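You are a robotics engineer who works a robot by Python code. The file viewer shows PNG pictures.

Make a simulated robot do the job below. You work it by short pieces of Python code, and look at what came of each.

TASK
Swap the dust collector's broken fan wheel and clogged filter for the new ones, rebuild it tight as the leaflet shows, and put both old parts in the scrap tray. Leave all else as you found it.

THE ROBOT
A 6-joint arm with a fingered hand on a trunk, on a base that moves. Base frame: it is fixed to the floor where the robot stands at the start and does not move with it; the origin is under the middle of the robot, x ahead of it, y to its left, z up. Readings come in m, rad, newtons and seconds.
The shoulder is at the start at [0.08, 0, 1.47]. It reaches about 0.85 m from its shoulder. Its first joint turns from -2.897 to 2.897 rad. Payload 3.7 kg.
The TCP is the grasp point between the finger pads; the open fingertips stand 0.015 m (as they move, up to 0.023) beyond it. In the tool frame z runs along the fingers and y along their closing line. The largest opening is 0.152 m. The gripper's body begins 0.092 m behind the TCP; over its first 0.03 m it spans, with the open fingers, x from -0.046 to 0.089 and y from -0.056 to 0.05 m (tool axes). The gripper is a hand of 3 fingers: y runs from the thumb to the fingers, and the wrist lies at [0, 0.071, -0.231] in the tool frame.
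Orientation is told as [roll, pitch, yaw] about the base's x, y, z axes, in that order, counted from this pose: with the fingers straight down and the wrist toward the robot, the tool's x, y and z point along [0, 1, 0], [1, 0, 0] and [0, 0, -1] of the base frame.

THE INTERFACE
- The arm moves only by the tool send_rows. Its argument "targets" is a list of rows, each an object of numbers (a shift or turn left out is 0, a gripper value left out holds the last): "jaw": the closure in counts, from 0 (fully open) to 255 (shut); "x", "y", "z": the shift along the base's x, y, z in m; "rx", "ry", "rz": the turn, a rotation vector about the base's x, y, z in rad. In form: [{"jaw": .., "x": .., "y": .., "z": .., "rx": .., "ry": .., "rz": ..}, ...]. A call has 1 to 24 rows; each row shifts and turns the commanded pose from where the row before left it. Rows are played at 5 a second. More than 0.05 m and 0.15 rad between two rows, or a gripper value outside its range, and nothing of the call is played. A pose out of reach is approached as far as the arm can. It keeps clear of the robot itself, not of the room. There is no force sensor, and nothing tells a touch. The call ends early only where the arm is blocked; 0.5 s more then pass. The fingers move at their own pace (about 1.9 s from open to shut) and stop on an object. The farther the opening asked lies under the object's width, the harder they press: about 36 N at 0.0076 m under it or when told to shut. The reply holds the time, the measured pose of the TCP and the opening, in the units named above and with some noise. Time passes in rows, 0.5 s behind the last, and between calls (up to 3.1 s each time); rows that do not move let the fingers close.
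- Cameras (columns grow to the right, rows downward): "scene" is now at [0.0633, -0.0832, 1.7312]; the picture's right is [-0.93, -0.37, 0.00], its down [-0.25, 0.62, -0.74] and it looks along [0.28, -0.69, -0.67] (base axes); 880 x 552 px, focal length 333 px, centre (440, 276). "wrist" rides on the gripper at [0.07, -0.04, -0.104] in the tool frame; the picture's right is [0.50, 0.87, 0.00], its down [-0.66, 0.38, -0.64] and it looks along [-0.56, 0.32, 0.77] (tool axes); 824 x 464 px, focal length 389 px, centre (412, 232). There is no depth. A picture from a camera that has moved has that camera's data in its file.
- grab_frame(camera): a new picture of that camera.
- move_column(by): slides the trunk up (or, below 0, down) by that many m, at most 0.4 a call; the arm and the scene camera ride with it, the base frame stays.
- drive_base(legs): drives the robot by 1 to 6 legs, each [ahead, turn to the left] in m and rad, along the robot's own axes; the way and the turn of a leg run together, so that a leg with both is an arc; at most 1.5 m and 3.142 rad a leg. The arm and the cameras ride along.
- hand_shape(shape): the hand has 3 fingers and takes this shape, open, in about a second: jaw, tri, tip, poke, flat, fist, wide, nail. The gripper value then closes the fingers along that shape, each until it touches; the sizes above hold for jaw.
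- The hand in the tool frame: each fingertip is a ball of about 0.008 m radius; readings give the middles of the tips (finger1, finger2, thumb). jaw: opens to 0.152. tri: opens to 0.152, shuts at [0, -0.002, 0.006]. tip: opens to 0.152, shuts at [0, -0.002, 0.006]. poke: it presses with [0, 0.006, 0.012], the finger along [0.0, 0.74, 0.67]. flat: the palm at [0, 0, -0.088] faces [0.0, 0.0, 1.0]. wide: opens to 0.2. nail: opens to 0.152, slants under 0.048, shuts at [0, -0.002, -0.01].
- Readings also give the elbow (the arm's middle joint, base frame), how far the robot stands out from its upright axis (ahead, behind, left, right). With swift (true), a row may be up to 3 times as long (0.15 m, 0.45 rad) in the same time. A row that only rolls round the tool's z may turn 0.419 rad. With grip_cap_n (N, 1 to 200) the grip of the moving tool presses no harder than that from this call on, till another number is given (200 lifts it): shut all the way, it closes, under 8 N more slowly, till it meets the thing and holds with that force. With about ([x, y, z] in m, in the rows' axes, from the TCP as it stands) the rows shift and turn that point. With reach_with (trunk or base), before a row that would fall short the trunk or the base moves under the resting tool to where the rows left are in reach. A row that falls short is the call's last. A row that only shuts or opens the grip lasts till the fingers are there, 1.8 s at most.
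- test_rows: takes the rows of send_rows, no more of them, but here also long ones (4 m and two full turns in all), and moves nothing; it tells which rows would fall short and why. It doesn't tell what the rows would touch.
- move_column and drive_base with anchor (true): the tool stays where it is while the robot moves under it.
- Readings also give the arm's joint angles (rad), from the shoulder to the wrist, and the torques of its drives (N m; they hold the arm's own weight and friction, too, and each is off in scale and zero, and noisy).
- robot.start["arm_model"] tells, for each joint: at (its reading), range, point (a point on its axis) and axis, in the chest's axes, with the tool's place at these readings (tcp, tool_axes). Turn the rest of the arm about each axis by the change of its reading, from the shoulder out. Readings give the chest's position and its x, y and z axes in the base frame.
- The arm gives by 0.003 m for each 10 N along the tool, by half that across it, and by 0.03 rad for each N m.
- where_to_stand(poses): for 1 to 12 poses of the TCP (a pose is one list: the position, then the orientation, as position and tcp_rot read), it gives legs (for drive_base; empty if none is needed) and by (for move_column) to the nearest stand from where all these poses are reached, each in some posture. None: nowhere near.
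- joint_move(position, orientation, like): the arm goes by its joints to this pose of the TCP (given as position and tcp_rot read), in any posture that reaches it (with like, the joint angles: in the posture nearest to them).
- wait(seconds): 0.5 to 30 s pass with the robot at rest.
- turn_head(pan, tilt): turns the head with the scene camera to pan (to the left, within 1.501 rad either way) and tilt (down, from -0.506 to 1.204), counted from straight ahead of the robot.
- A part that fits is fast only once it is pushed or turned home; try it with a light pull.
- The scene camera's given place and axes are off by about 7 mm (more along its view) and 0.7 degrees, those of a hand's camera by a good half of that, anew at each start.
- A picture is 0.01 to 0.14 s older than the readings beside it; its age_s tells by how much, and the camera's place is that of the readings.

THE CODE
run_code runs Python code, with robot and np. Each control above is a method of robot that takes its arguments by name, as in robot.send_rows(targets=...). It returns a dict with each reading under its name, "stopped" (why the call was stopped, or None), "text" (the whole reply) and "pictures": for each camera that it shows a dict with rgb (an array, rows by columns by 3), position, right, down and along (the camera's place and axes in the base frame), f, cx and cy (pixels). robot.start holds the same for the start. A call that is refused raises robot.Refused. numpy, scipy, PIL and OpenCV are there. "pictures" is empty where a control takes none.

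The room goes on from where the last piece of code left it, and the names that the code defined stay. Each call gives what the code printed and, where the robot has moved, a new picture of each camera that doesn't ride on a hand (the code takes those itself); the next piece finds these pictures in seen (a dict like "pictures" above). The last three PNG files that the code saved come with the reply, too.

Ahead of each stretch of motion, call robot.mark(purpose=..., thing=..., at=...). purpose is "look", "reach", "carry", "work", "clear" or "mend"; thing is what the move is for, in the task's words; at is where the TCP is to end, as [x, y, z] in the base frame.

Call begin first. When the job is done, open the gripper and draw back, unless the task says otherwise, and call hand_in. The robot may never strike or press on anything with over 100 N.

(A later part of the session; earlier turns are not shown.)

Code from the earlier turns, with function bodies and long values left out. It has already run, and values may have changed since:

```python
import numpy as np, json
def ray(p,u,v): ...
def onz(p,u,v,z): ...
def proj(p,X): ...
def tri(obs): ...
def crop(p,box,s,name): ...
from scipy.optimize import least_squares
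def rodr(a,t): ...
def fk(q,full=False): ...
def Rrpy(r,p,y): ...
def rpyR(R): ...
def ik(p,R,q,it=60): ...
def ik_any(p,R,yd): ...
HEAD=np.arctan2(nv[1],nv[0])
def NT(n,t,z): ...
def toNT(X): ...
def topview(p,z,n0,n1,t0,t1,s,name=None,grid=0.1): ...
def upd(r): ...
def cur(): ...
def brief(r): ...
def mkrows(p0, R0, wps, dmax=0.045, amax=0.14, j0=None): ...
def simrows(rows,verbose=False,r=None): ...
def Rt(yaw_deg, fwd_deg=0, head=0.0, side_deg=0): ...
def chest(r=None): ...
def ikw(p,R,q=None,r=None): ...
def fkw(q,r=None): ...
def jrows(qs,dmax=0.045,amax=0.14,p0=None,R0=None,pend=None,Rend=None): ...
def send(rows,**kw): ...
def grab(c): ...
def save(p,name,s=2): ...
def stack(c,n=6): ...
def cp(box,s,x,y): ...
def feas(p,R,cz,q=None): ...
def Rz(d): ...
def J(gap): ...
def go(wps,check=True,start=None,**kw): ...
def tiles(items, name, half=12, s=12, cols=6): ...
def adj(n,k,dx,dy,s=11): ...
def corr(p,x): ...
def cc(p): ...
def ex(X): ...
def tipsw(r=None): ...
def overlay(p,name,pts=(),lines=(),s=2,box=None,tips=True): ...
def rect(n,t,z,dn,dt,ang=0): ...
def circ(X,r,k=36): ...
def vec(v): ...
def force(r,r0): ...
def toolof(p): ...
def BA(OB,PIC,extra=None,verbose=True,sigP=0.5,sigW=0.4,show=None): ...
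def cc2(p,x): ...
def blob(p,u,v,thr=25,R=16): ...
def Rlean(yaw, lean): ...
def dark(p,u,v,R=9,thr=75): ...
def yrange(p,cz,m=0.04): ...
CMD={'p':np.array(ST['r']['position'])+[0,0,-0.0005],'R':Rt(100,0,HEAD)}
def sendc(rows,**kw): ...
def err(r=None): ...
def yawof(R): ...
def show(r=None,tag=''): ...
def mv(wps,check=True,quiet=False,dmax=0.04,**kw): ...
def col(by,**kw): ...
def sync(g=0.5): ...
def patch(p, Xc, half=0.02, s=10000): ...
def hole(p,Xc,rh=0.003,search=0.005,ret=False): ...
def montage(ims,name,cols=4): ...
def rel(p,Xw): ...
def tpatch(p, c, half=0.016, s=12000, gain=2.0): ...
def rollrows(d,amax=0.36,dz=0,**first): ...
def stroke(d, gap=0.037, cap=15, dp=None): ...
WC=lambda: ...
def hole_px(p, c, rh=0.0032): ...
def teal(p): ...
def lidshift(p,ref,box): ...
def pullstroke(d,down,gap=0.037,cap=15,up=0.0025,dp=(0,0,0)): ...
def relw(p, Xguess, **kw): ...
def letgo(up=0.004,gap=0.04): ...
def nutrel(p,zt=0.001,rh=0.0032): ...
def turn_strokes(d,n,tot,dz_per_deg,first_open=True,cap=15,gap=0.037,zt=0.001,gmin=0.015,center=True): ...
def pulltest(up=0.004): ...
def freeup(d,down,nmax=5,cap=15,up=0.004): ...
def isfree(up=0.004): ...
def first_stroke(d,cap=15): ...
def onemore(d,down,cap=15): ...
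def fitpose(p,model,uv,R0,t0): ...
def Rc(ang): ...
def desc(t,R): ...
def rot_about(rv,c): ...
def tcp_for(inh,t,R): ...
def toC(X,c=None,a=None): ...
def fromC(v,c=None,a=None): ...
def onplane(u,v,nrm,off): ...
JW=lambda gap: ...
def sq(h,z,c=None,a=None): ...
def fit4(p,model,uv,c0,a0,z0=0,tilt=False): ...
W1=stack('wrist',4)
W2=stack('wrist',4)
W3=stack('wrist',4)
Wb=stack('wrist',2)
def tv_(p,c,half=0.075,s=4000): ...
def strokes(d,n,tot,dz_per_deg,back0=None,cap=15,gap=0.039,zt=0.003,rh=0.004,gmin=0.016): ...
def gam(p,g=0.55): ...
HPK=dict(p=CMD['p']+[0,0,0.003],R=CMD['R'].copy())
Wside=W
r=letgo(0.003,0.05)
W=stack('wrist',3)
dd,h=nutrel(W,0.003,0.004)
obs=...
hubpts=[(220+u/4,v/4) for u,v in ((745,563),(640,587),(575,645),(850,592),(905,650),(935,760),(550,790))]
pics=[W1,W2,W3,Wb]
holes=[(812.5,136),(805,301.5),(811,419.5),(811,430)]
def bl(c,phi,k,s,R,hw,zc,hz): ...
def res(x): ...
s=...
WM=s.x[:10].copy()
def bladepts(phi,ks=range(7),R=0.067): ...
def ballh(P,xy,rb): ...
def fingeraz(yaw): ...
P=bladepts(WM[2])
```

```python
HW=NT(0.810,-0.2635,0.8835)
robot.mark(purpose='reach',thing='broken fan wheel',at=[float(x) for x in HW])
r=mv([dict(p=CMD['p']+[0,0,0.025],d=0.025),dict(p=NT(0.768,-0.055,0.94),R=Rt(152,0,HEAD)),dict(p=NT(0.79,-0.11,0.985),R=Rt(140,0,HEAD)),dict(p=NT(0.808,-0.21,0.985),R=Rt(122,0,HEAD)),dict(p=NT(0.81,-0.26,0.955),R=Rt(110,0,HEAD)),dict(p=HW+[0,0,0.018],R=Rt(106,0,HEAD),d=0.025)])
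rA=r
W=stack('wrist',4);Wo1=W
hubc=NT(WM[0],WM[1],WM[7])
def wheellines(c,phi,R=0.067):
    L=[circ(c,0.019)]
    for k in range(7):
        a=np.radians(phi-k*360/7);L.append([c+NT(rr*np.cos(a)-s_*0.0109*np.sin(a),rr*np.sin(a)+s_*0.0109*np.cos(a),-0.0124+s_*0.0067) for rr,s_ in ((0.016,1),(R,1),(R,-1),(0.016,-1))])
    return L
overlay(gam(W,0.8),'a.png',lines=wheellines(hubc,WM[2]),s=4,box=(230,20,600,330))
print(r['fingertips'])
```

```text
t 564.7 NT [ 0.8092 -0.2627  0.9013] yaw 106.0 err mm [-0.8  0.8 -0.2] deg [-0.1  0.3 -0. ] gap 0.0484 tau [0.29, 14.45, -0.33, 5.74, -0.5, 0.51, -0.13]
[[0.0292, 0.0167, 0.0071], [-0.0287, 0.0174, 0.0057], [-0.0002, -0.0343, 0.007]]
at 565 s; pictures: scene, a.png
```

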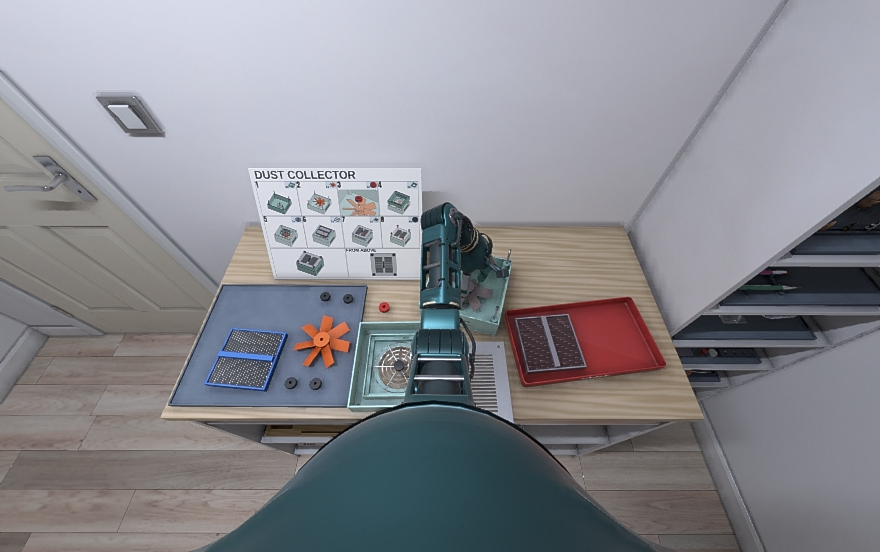

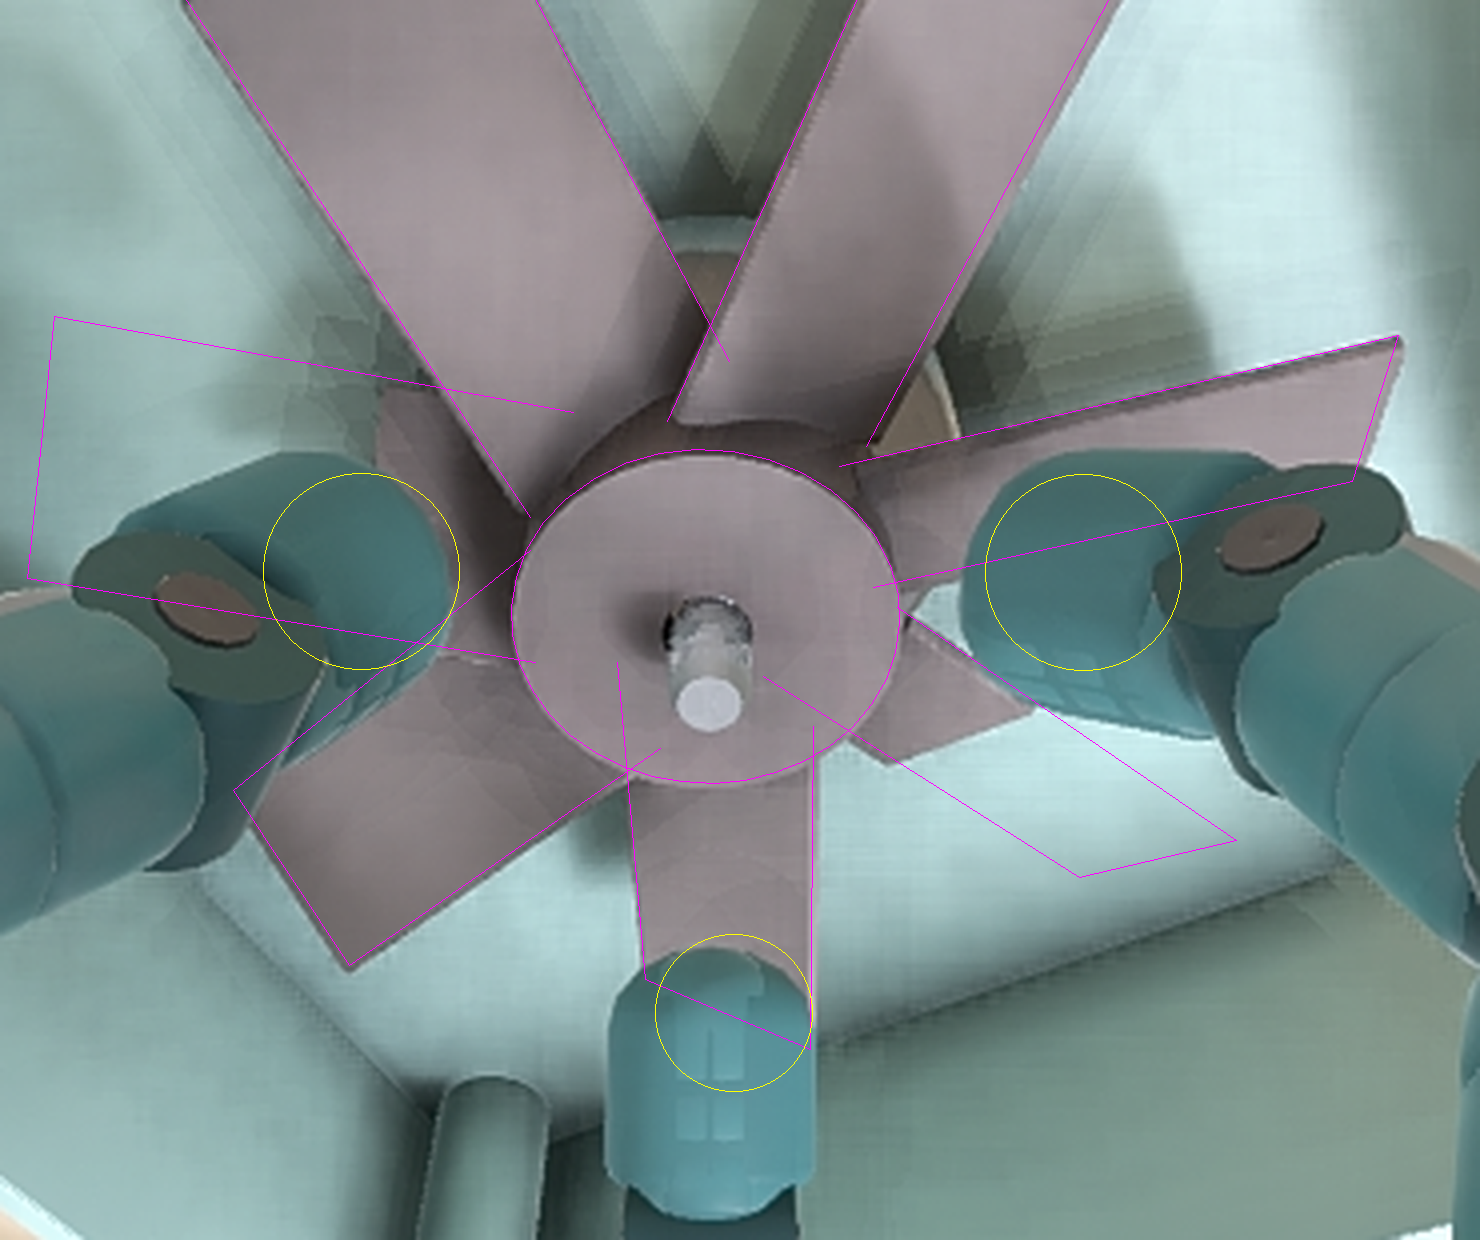

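```python
r=mv([dict(p=HW+[0,0,0.003],d=0.008,jaw=J(0.045)),dict(p=HW+[0,0,-0.001],d=0.002)]);F=force(r,rA);print(F.round(1),r['fingertips'])
for i in range(2):
    if F[2]<-1.3: break
    r=mv([dict(p=CMD['p']+[0,0,-0.002])]);F=force(r,rA);print(F.round(1),r['fingertips'])
W=stack('wrist',4);Wo2=W;print(toolof(W)[0][2],CMD['p'][2])
overlay(gam(W,0.8),'a.png',lines=wheellines(hubc,WM[2]),s=4,box=(230,20,600,330))
```

```text
t 565.8 NT [ 0.8105 -0.2621  0.8855] yaw 106.0 err mm [0.5 1.4 3. ] deg [-0.1  0.3 -0. ] gap 0.0453 tau [0.05, 12.67, -0.33, 4.23, -0.21, 0.43, -0.1]
[ 0.2  0.  -4.6] [[0.0259, 0.0153, 0.0058], [-0.0263, 0.0149, 0.0047], [-0.0003, -0.0311, 0.006]]
0.8853616823661526 0.8825000000000001
at 566 s; pictures: scene, a.png
```

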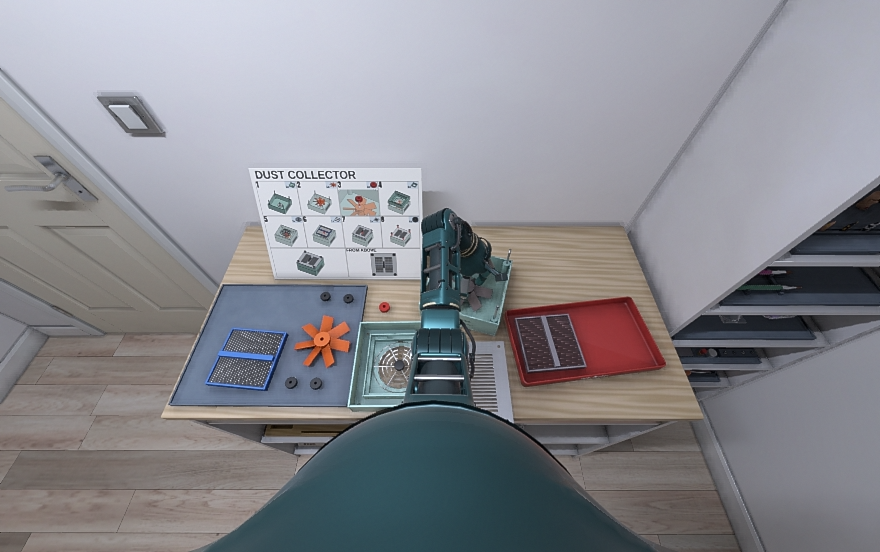

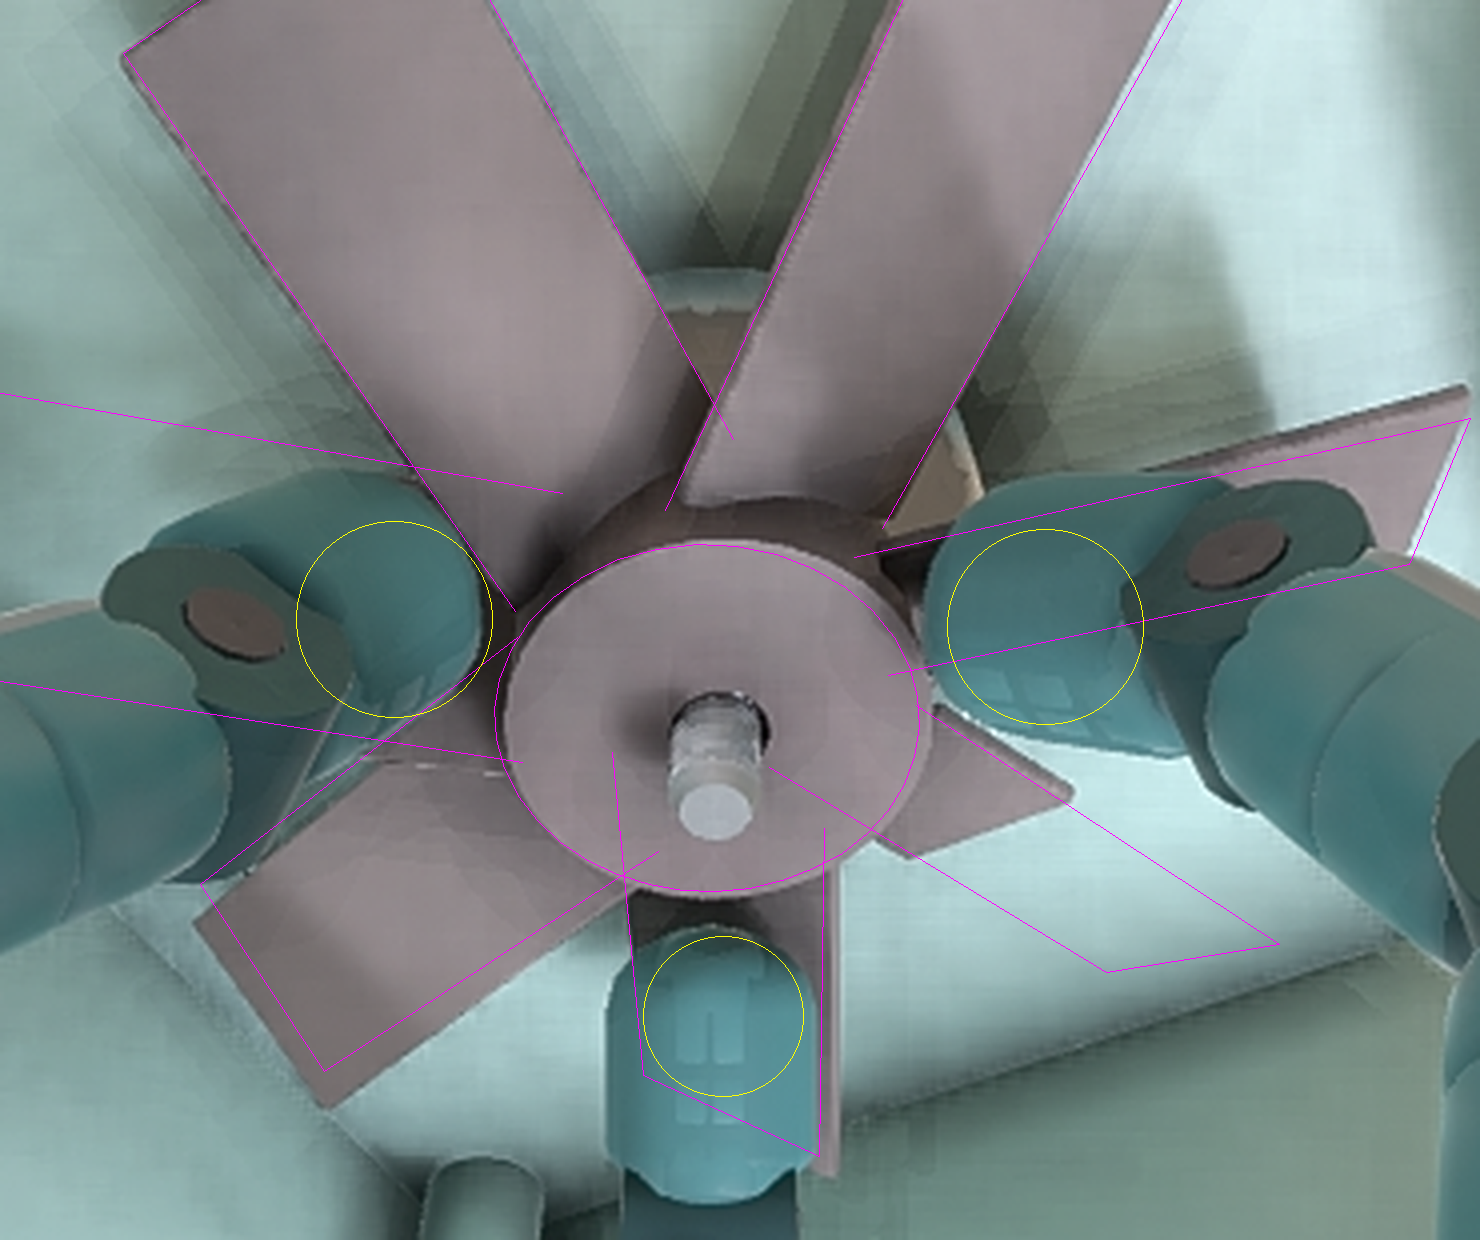

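```python
r=sendc([dict(jaw=255),dict(),dict()],grip_cap_n=9);show(r);print(force(r,rA).round(1),r['fingertips'])
W=stack('wrist',4);Wo3=W;print(toolof(W)[0][2],CMD['p'][2])
overlay(gam(W,0.8),'a.png',lines=wheellines(hubc,WM[2]),s=4,box=(230,20,600,330))
```

```text
t 567.0 NT [ 0.8109 -0.262   0.8854] yaw 106.0 err mm [0.9 1.5 2.9] deg [-0.1  0.3 -0. ] gap 0.0302 tau [-0.04, 11.72, -0.56, 4.82, -0.3, 0.48, -0.14]
[ 0.  -0.1 -4. ] [[0.0216, 0.0134, 0.0059], [-0.0189, 0.0106, 0.0061], [0.0002, -0.0233, 0.007]]
0.8853429099366389 0.8825000000000001
at 567 s; pictures: scene, a.png
```

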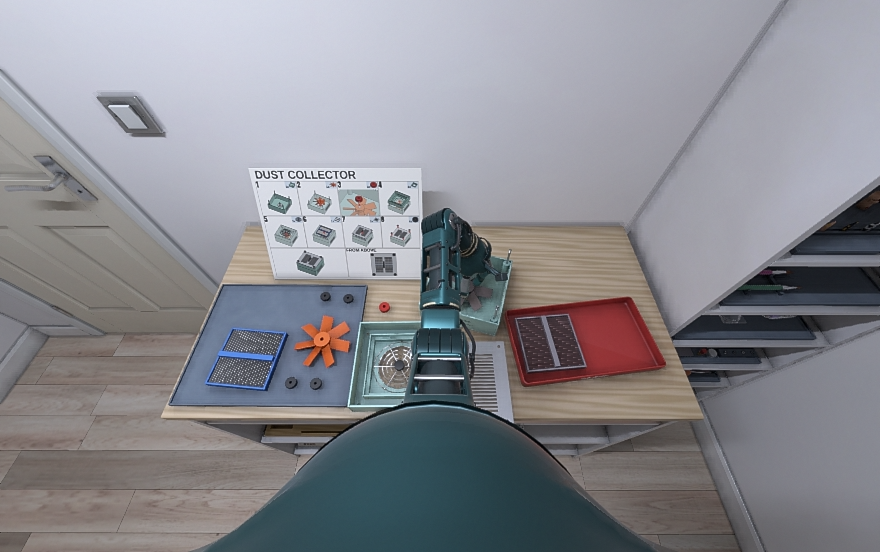

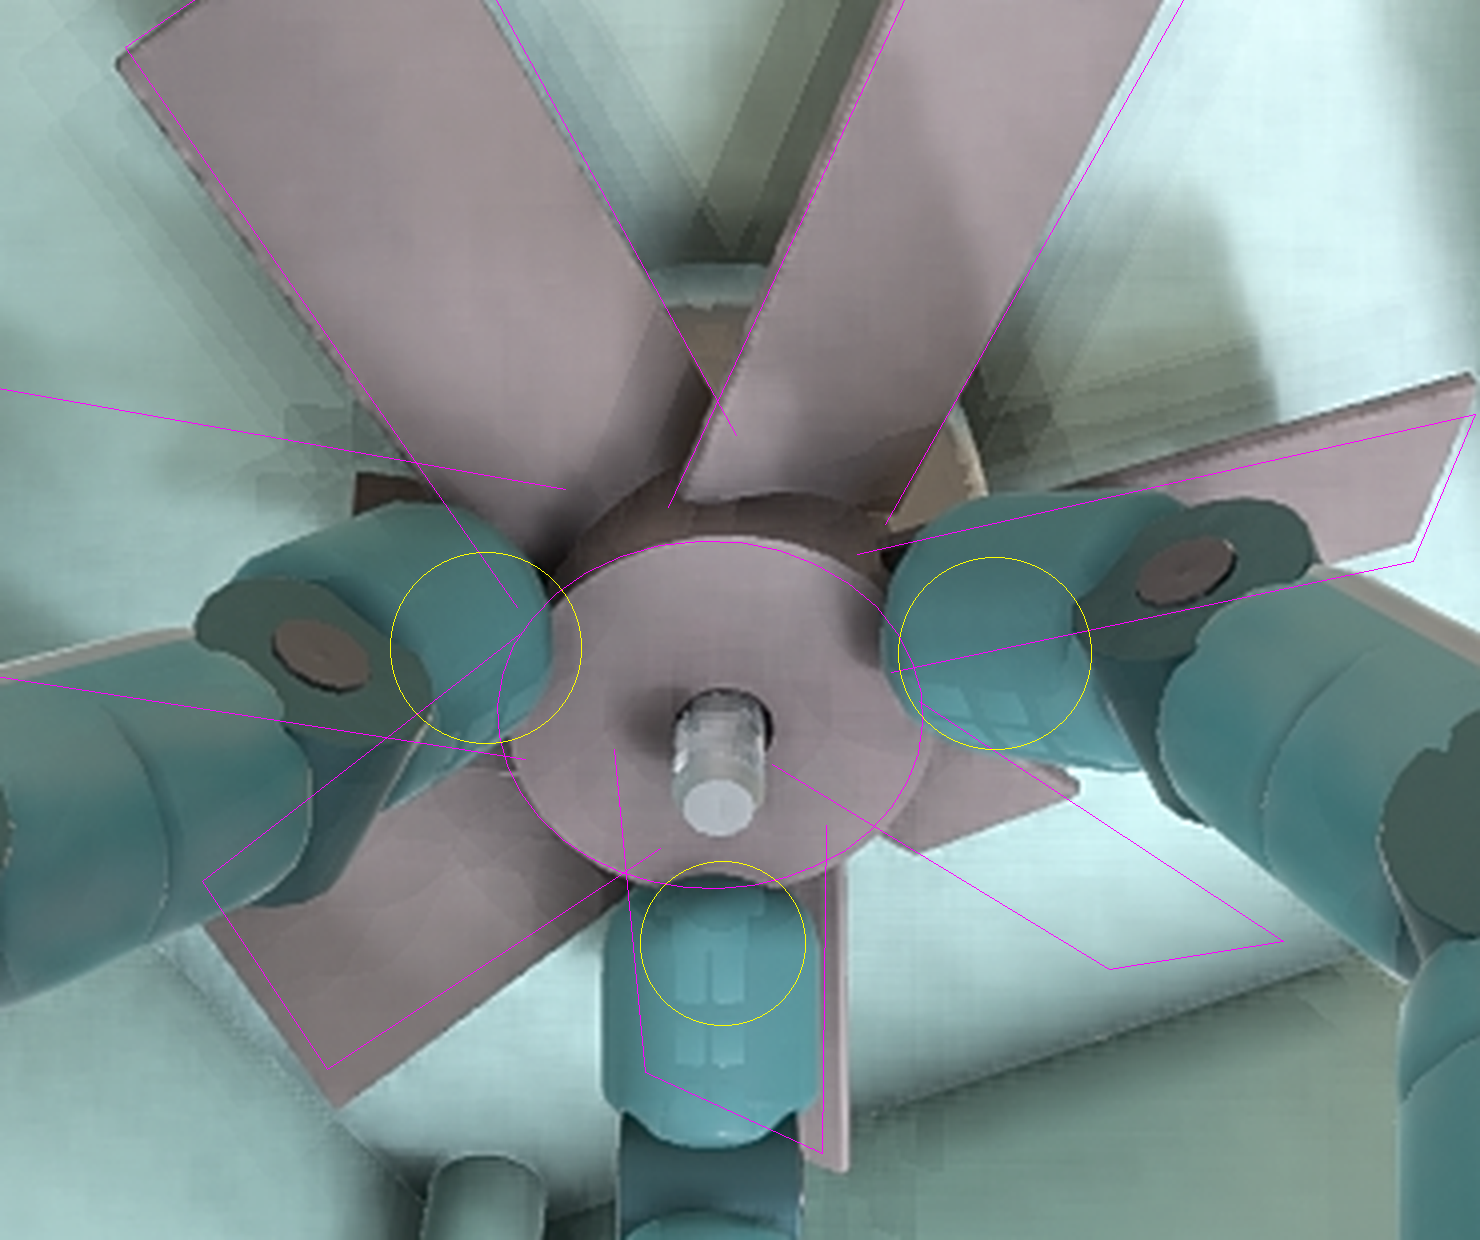

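```python
TW=NT(0.682,-0.605,0.872)
robot.mark(purpose='carry',thing='broken fan wheel',at=[float(x) for x in TW])
r=mv([dict(p=CMD['p']+NT(0.0006,0.0006,0.016),d=0.004)]);print(force(r,rA).round(1),r['fingertips'])
W=stack('wrist',4);Wo4=W;print(toolof(W)[0][2],CMD['p'][2])
overlay(gam(W,0.8),'a.png',lines=wheellines(hubc,WM[2]),s=4,box=(230,20,600,330))
```

```text
t 568.3 NT [ 0.8119 -0.2625  0.8992] yaw 106.0 err mm [1.3 0.4 0.7] deg [-0.1  0.1 -0. ] gap 0.0266 tau [-0.02, 15.11, -0.23, 5.93, -0.63, 0.54, -0.16]
[-0.2 -0.1  1.3] [[0.0189, 0.0104, 0.005], [-0.0149, 0.0097, 0.0049], [0.0006, -0.0191, 0.005]]
0.8994358962464735 0.8985
at 568 s; pictures: scene, a.png
```

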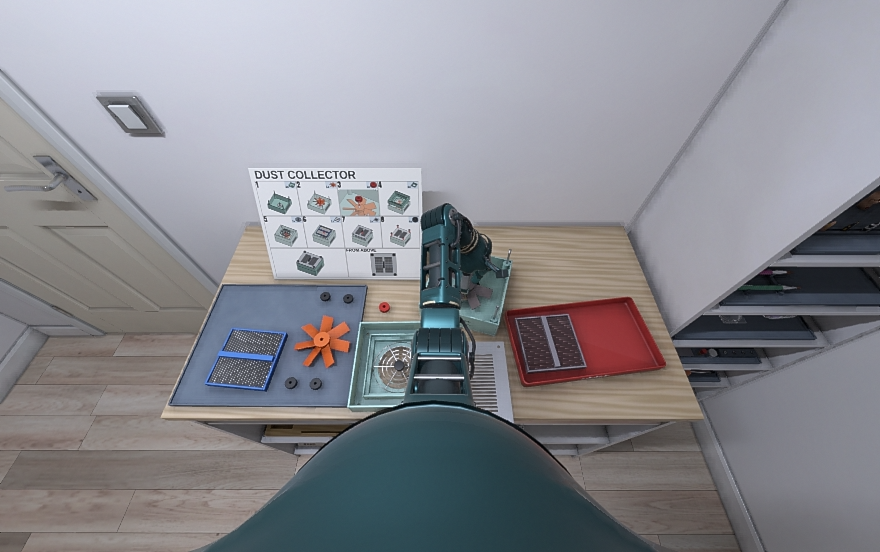

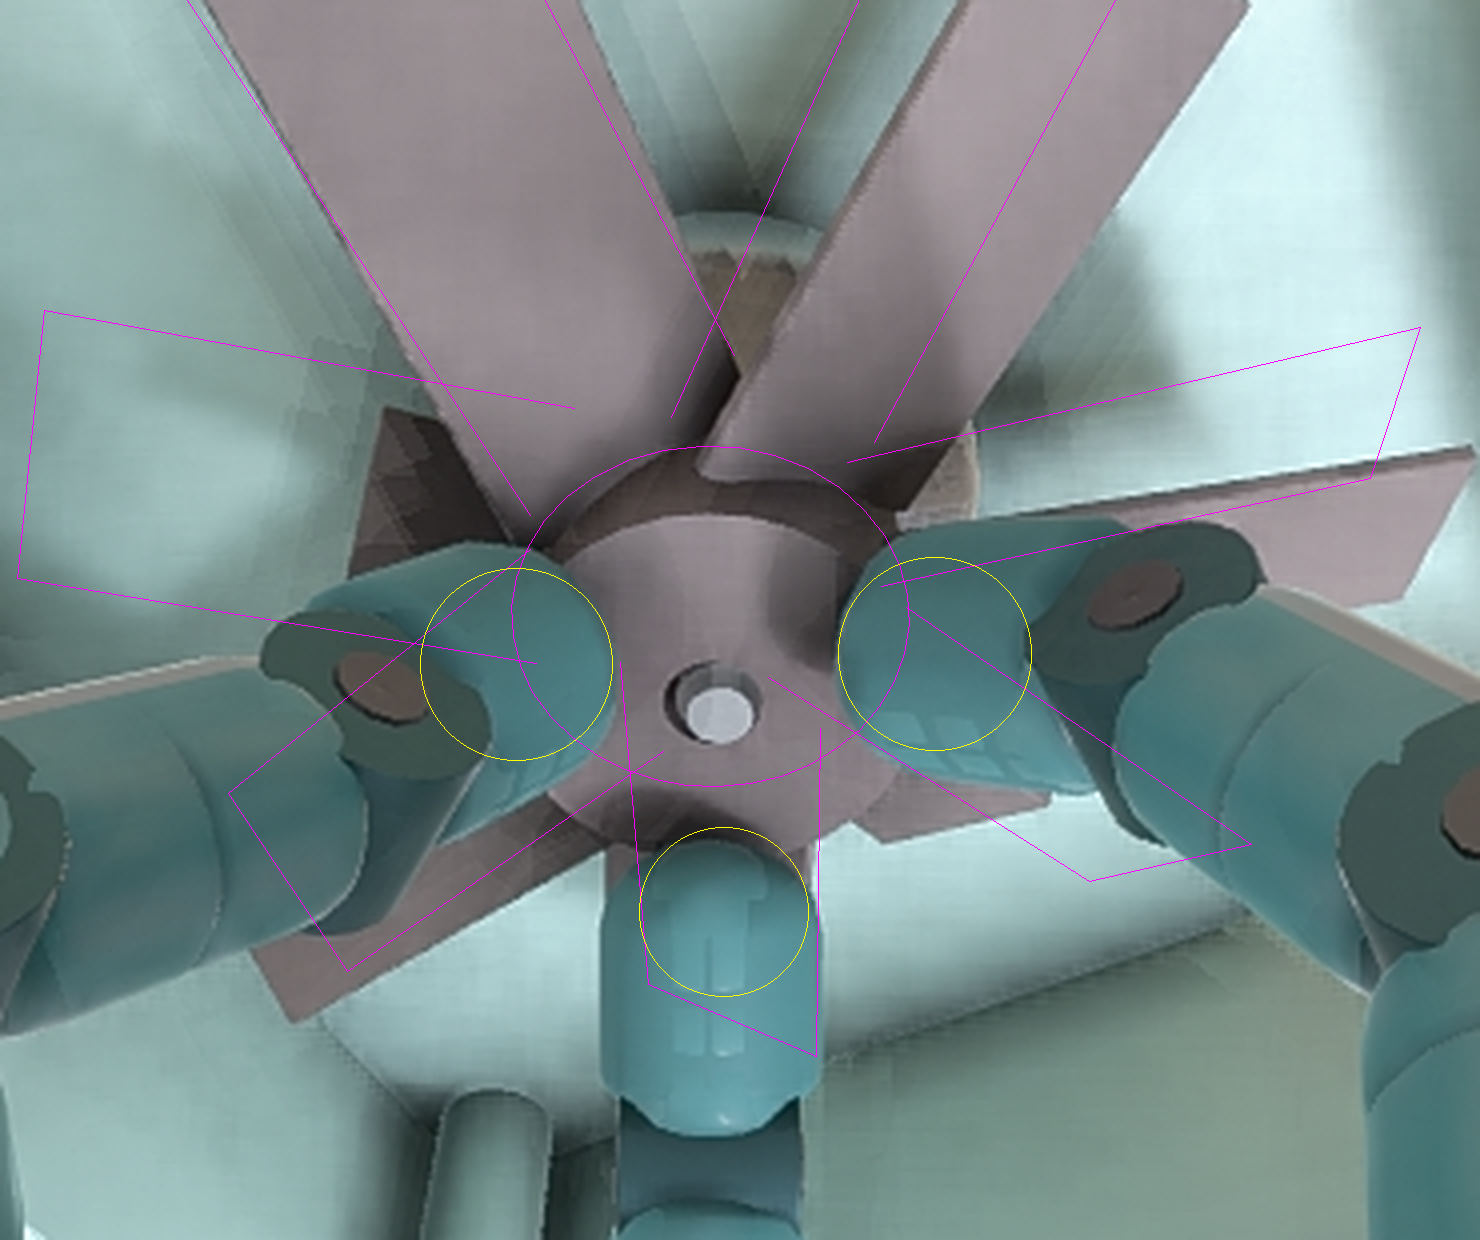

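```python
robot.mark(purpose='mend',thing='broken fan wheel',at=[float(x) for x in HW+[0,0,0.006]])
r=mv([dict(p=CMD['p']+[0,0,-0.008],d=0.004)]);print(force(r,rA).round(1),r['fingertips'])
r=sendc([dict(jaw=J(0.052))]);show(r);print(r['fingertips'])
W=stack('wrist',4);Wo5=W;print(toolof(W)[0][2],CMD['p'][2])
overlay(gam(W,0.8),'a.png',lines=wheellines(hubc,WM[2]),s=4,box=(200,0,620,330))
```

```text
t 569.0 NT [ 0.812  -0.2625  0.8919] yaw 106.0 err mm [1.4 0.4 1.4] deg [-0.1  0.1  0. ] gap 0.0266 tau [-0.11, 14.45, -0.34, 6.08, -0.53, 0.61, -0.11]
[0.2 0.2 0.7] [[0.0189, 0.0104, 0.005], [-0.0149, 0.0097, 0.0049], [0.0006, -0.0191, 0.005]]
 t 570.0 NT [ 0.812  -0.2626  0.892 ] yaw 105.9 err mm [1.4 0.3 1.5] deg [-0.2  0.2 -0.1] gap 0.052 tau [0.07, 14.43, -0.3, 5.69, -0.52, 0.43, -0.16]
[[0.0296, 0.0169, 0.006], [-0.0288, 0.0172, 0.0065], [-0.0004, -0.034, 0.0059]]
0.8902555415689644 0.8905
at 570 s; pictures: scene, a.png
```

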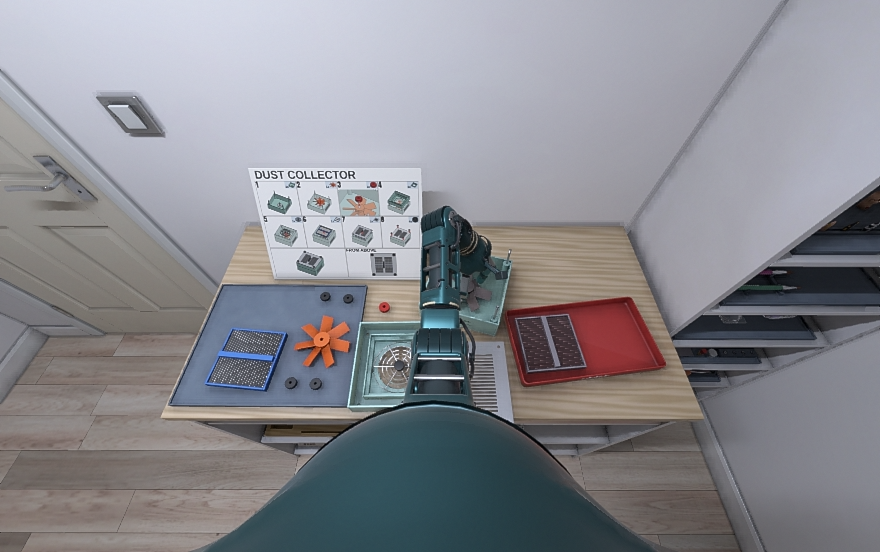

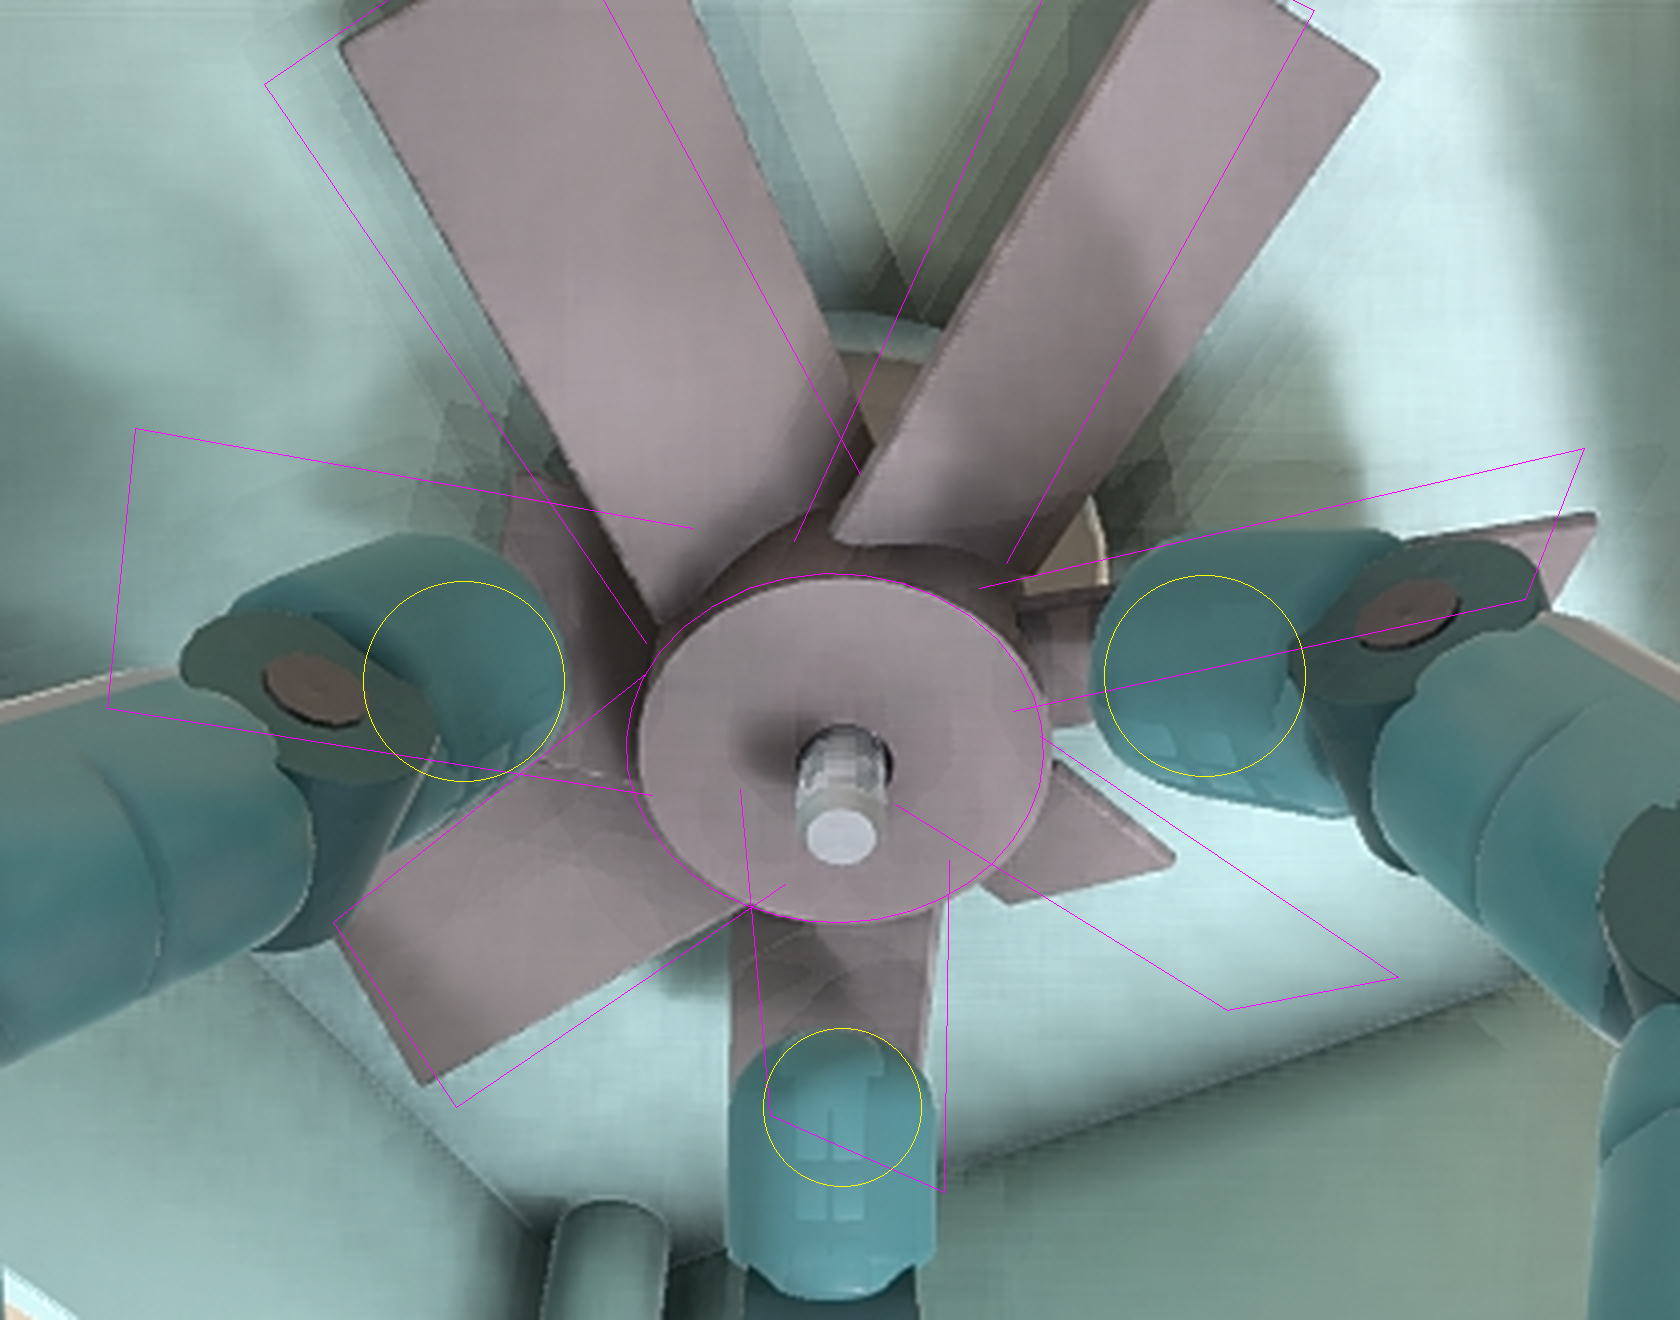

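```python
def fitwheel(p,corners,holeuv,c0,phi0,ztop=None):
    def res(x):
        z=x[3] if ztop is None else ztop
        o=[]
        for k,s_,u,v in corners: o+=list(proj(cc(p),bl(x[:2],x[2],k,s_,WM[3],WM[4],z-0.0124,WM[6]))-[u,v])
        if holeuv is not None: o+=list(2*(proj(cc(p),NT(x[0],x[1],z))-holeuv))
        return np.r_[o,(x[3]-c0[2])*10]
    s=least_squares(res,[c0[0],c0[1],phi0,c0[2]],x_scale=[.001,.001,1,.001]);return s.x,s.fun.round(1)
q=lambda u,v:(200+u/4,v/4)
x,f=fitwheel(Wo5,[(0,1,*q(340,44)),(1,-1,*q(1380,75)),(2,1,*q(1594,518)),(5,-1,*q(420,1086))],q(846,760),(0.811,-0.264,0.8755),-110)
print(x.round(4),f,toNT(toolof(Wo5)[0]));xo=x
def gripcost(P,yaw,d,rb=0.0098,ropen=0.036,rc=0.026):
    hs=[];rs=[]
    for a in fingeraz(yaw):
        b=d@a;rr=-b+np.sqrt(b*b-(d@d-rc*rc));rs.append(rr)
        hs.append(max(ballh(P,d+a*r_,rb) for r_ in np.linspace(rr,ropen,4)))
    return np.array(hs),np.array(rs)
P=bladepts(x[2]);P=P[np.hypot(P[:,0],P[:,1])<0.056]
from scipy.optimize import minimize
best=[]
for y0 in range(80,150,8):
    for j in range(3):
        d0=fingeraz(y0)[j]*0.008
        s=minimize(lambda v:gripcost(P,v[0]*5,v[1:]*0.001)[0].max()*1000+0.02*np.hypot(*v[1:]),[y0/5,*(d0*1000)],method='Nelder-Mead',options=dict(maxfev=120,initial_simplex=np.array([y0/5,*(d0*1000)])+np.r_[np.zeros((1,3)),np.eye(3)]))
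        best.append((s.fun,s.x[0]*5,s.x[1:]))
best.sort(key=lambda b:b[0])
for b in best[:10]:
    hs,rs=gripcost(P,b[1],b[2]*0.001);print(round(b[1],1),b[2].round(1),(hs*1000).round(1),(rs*1000).round(1))
```

```text
[   0.8106   -0.2604 -107.9452    0.8757] [ -4.1  15.   -4.9  -5.1   5.   -6.6 -17.2 -38.8   9.7  12.5   0. ] [ 0.8124 -0.2633  0.8903]
137.5 [-8.5 -2.6] [-0.8 -0.9 -0.8] [17.1 29.3 29.3]
103.2 [6.5 6.1] [-0.8 -0.8 -0.9] [29.3 17.1 29.2]
137.5 [-8.5 -2.6] [-0.8 -1.  -0.8] [17.1 29.2 29.3]
103.2 [6.5 6.1] [-0.8 -0.8 -0.8] [29.3 17.1 29.3]
103.2 [6.5 6.1] [-0.8 -0.8 -0.8] [29.3 17.1 29.3]
87.1 [-7.9  5.7] [-0.8 -0.9 -0.8] [16.3 28.9 30. ]
138.6 [-9.4 -2.6] [-0.8 -0.8 -0.8] [16.3 28.9 30. ]
104.3 [7.3 6.4] [-0.8 -0.8 -0.8] [30.  16.3 28.9]
154.6 [-0.7  8.8] [-0.8 -0.8 -0.8] [29.3 17.1 29.3]
69.0 [-3.3 -8.4] [-1.1 -0.8 -0.8] [29.2 29.4 17. ]
at 570 s; pictures: none, as the robot has not moved
```

```python
x,f=fitwheel(Wo5,[(0,1,*q(340,44)),(1,-1,*q(1380,75)),(2,1,*q(1594,518)),(5,1,*q(420,1086))],q(846,760),(0.811,-0.264,0.8755),-110)
print(x.round(4),f,toNT(toolof(Wo5)[0]));xo=x
def offgrips(phi,y0,y1,d=0.0085):
    # thumb-or-finger j sits in a hollow; the hand's axis is shifted toward it by d
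    P=bladepts(phi);P=P[np.hypot(P[:,0],P[:,1])<0.056];out=[]
    for j in range(3):
        ys=np.arange(y0,y1,0.5);c=np.array([gripcost(P,y,fingeraz(y)[j]*d)[0].max() for y in ys])
        for i in range(1,len(ys)-1):
            if c[i]<=c[i-1] and c[i]<c[i+1] and c[i]<0.001: out.append((ys[i],j,round(c[i]*1000,1),(fingeraz(ys[i])[j]*d*1000).round(1)))
    return sorted(out,key=lambda o:o[0])
for o in offgrips(x[2],80,140): print(o)
P=bladepts(x[2])
for rr in (0.026,0.03,0.035,0.04,0.045):
    print(rr,[round(ballh(P,rr*np.array([np.cos(np.radians(x[2]+a)),np.sin(np.radians(x[2]+a))]),0.0098)*1000,1) for a in range(-30,30,3)])
```

```text
[   0.811    -0.2626 -111.7929    0.8743] [ 1.1 -1.1 -1.2 -1.1 -0.  -0.3  0.6 -1.4 -0.3  2.1 -0. ] [ 0.8124 -0.2633  0.8903]
(np.float64(82.5), 0, np.float64(-0.5), array([-6.7,  5.2]))
(np.float64(99.5), 1, np.float64(-0.5), array([6.6, 5.4]))
(np.float64(116.5), 2, np.float64(-0.5), array([ 3.8, -7.6]))
(np.float64(134.0), 0, np.float64(-0.4), array([-8.2, -2.1]))
0.026 [np.float64(4.0), np.float64(4.1), np.float64(4.0), np.float64(3.8), np.float64(3.5), np.float64(3.0), np.float64(2.3), np.float64(1.5), np.float64(0.5), np.float64(-0.9), np.float64(-0.9), np.float64(-0.1), np.float64(0.8), np.float64(1.6), np.float64(2.4), np.float64(3.2), np.float64(3.7), np.float64(4.0), np.float64(4.1), np.float64(4.1)]
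0.03 [np.float64(4.1), np.float64(4.0), np.float64(3.6), np.float64(3.1), np.float64(2.3), np.float64(1.2), np.float64(-0.3), np.float64(-2.7), np.float64(-2.8), np.float64(-1.9), np.float64(-0.9), np.float64(0.1), np.float64(1.0), np.float64(2.0), np.float64(2.9), np.float64(3.6), np.float64(4.0), np.float64(4.1), np.float64(4.0), np.float64(3.7)]
0.035 [np.float64(3.9), np.float64(3.4), np.float64(2.6), np.float64(1.3), np.float64(-0.6), np.float64(-6.5), np.float64(-5.4), np.float64(-4.3), np.float64(-3.1), np.float64(-2.0), np.float64(-0.9), np.float64(0.2), np.float64(1.3), np.float64(2.5), np.float64(3.4), np.float64(3.9), np.float64(4.1), np.float64(4.0), np.float64(3.5), np.float64(2.7)]
0.04 [np.float64(3.4), np.float64(2.3), np.float64(0.6), np.float64(-2.8), np.float64(-8.5), np.float64(-7.3), np.float64(-6.0), np.float64(-4.8), np.float64(-3.5), np.float64(-2.2), np.float64(-0.9), np.float64(0.4), np.float64(1.7), np.float64(2.9), np.float64(3.8), np.float64(4.1), np.float64(4.0), np.float64(3.5), np.float64(2.5), np.float64(0.9)]
0.045 [np.float64(2.4), np.float64(0.3), np.float64(-12.7), np.float64(-10.8), np.float64(-9.4), np.float64(-8.1), np.float64(-6.7), np.float64(-5.2), np.float64(-3.8), np.float64(-2.3), np.float64(-0.9), np.float64(0.6), np.float64(2.0), np.float64(3.3), np.float64(4.0), np.float64(4.1), np.float64(3.6), np.float64(2.6), np.float64(0.7), np.float64(-3.4)]
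at 570 s; pictures: none, as the robot has not moved
```

```python
hub0=NT(0.8102,-0.2628,0)
tgw=hub0+NT(0.0038,-0.0076,0.8805)
robot.mark(purpose='reach',thing='broken fan wheel',at=[float(v) for v in tgw])
r=mv([dict(p=tgw+[0,0,0.0105],R=Rt(116.5,0,HEAD),d=0.005)],quiet=True);rA=r
r=mv([dict(p=tgw+[0,0,0.004],d=0.004),dict(p=tgw,d=0.002)]);print(force(r,rA).round(1),r['fingertips'])
W=stack('wrist',4);Wo6=W;print(toNT(toolof(W)[0]),toNT(CMD['p']))
overlay(gam(W,0.8),'a.png',lines=wheellines(NT(xo[0],xo[1],xo[3]),xo[2]),s=4,box=(200,0,620,330))
```

```text
t 572.0 NT [ 0.8143 -0.271   0.8815] yaw 116.6 err mm [ 0.3 -0.6  1. ] deg [ 0.  -0.2  0.1] gap 0.0517 tau [0.12, 13.22, -0.2, 5.9, -0.39, 0.53, -0.17]
[-0.  -0.2 -1.1] [[0.0304, 0.0165, 0.0058], [-0.0288, 0.0172, 0.0065], [-0.0004, -0.034, 0.0059]]
[ 0.814  -0.2702  0.8803] [ 0.814  -0.2704  0.8805]
at 572 s; pictures: scene, a.png
```

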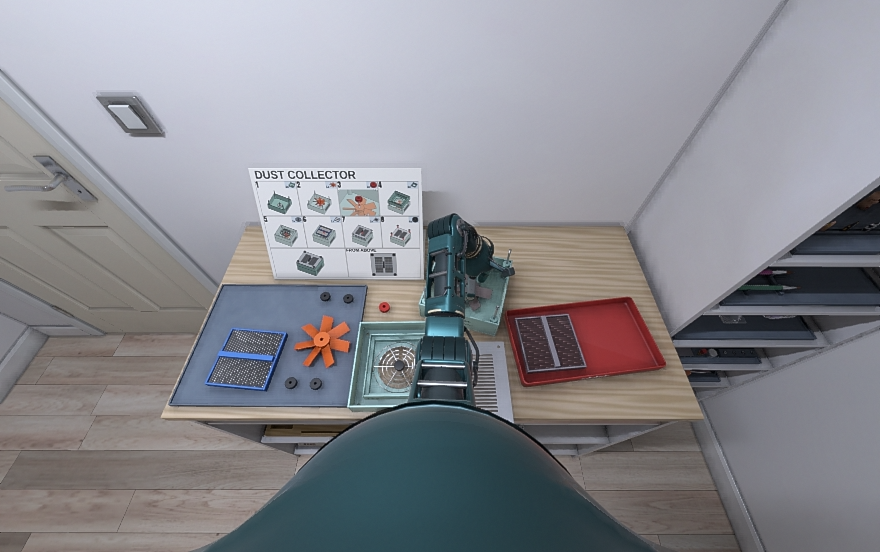

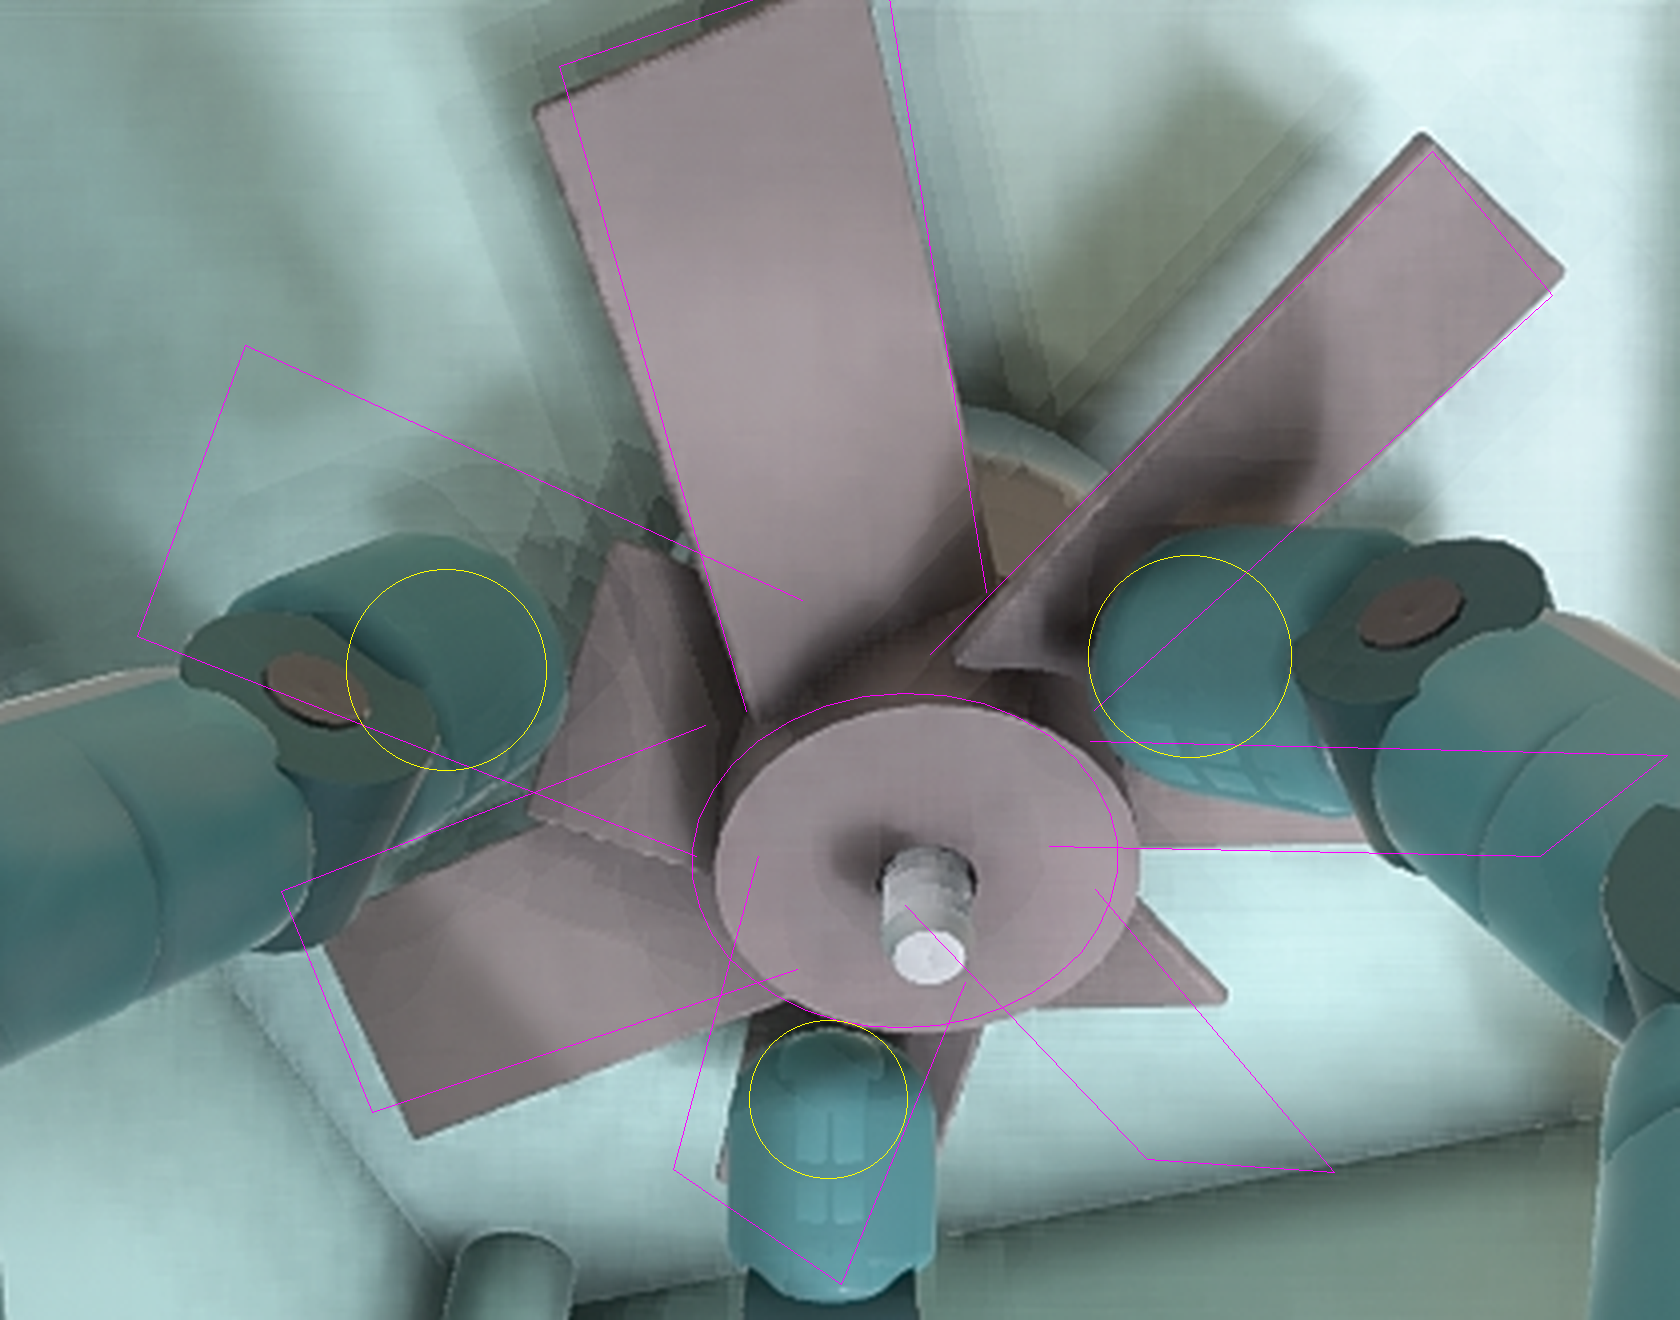

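```python
r=sendc([dict(jaw=255),dict(),dict(),dict()],grip_cap_n=9);show(r);print(force(r,rA).round(1),r['fingertips'],np.hypot(*np.array(r['fingertips'])[:,:2].T).round(4))
W=stack('wrist',4);Wo7=W;print(toNT(toolof(W)[0]))
overlay(gam(W,0.8),'a.png',lines=wheellines(NT(xo[0],xo[1],xo[3]),xo[2]),s=4,box=(200,0,620,330))
```

```text
t 574.5 NT [ 0.8129 -0.2712  0.8824] yaw 116.9 err mm [-1.1 -0.8  1.9] deg [-0.1  0.1  0.4] gap 0.028 tau [-0.16, 14.8, -0.33, 5.85, -0.2, 1.32, 0.19]
[ 4.1 -0.3 -3.3] [[0.0211, 0.0122, 0.007], [-0.0239, 0.0143, 0.0058], [0.0002, -0.017, 0.0047]] [0.0244 0.0279 0.017 ]
[ 0.8122 -0.2702  0.8818]
at 575 s; pictures: scene, a.png
```

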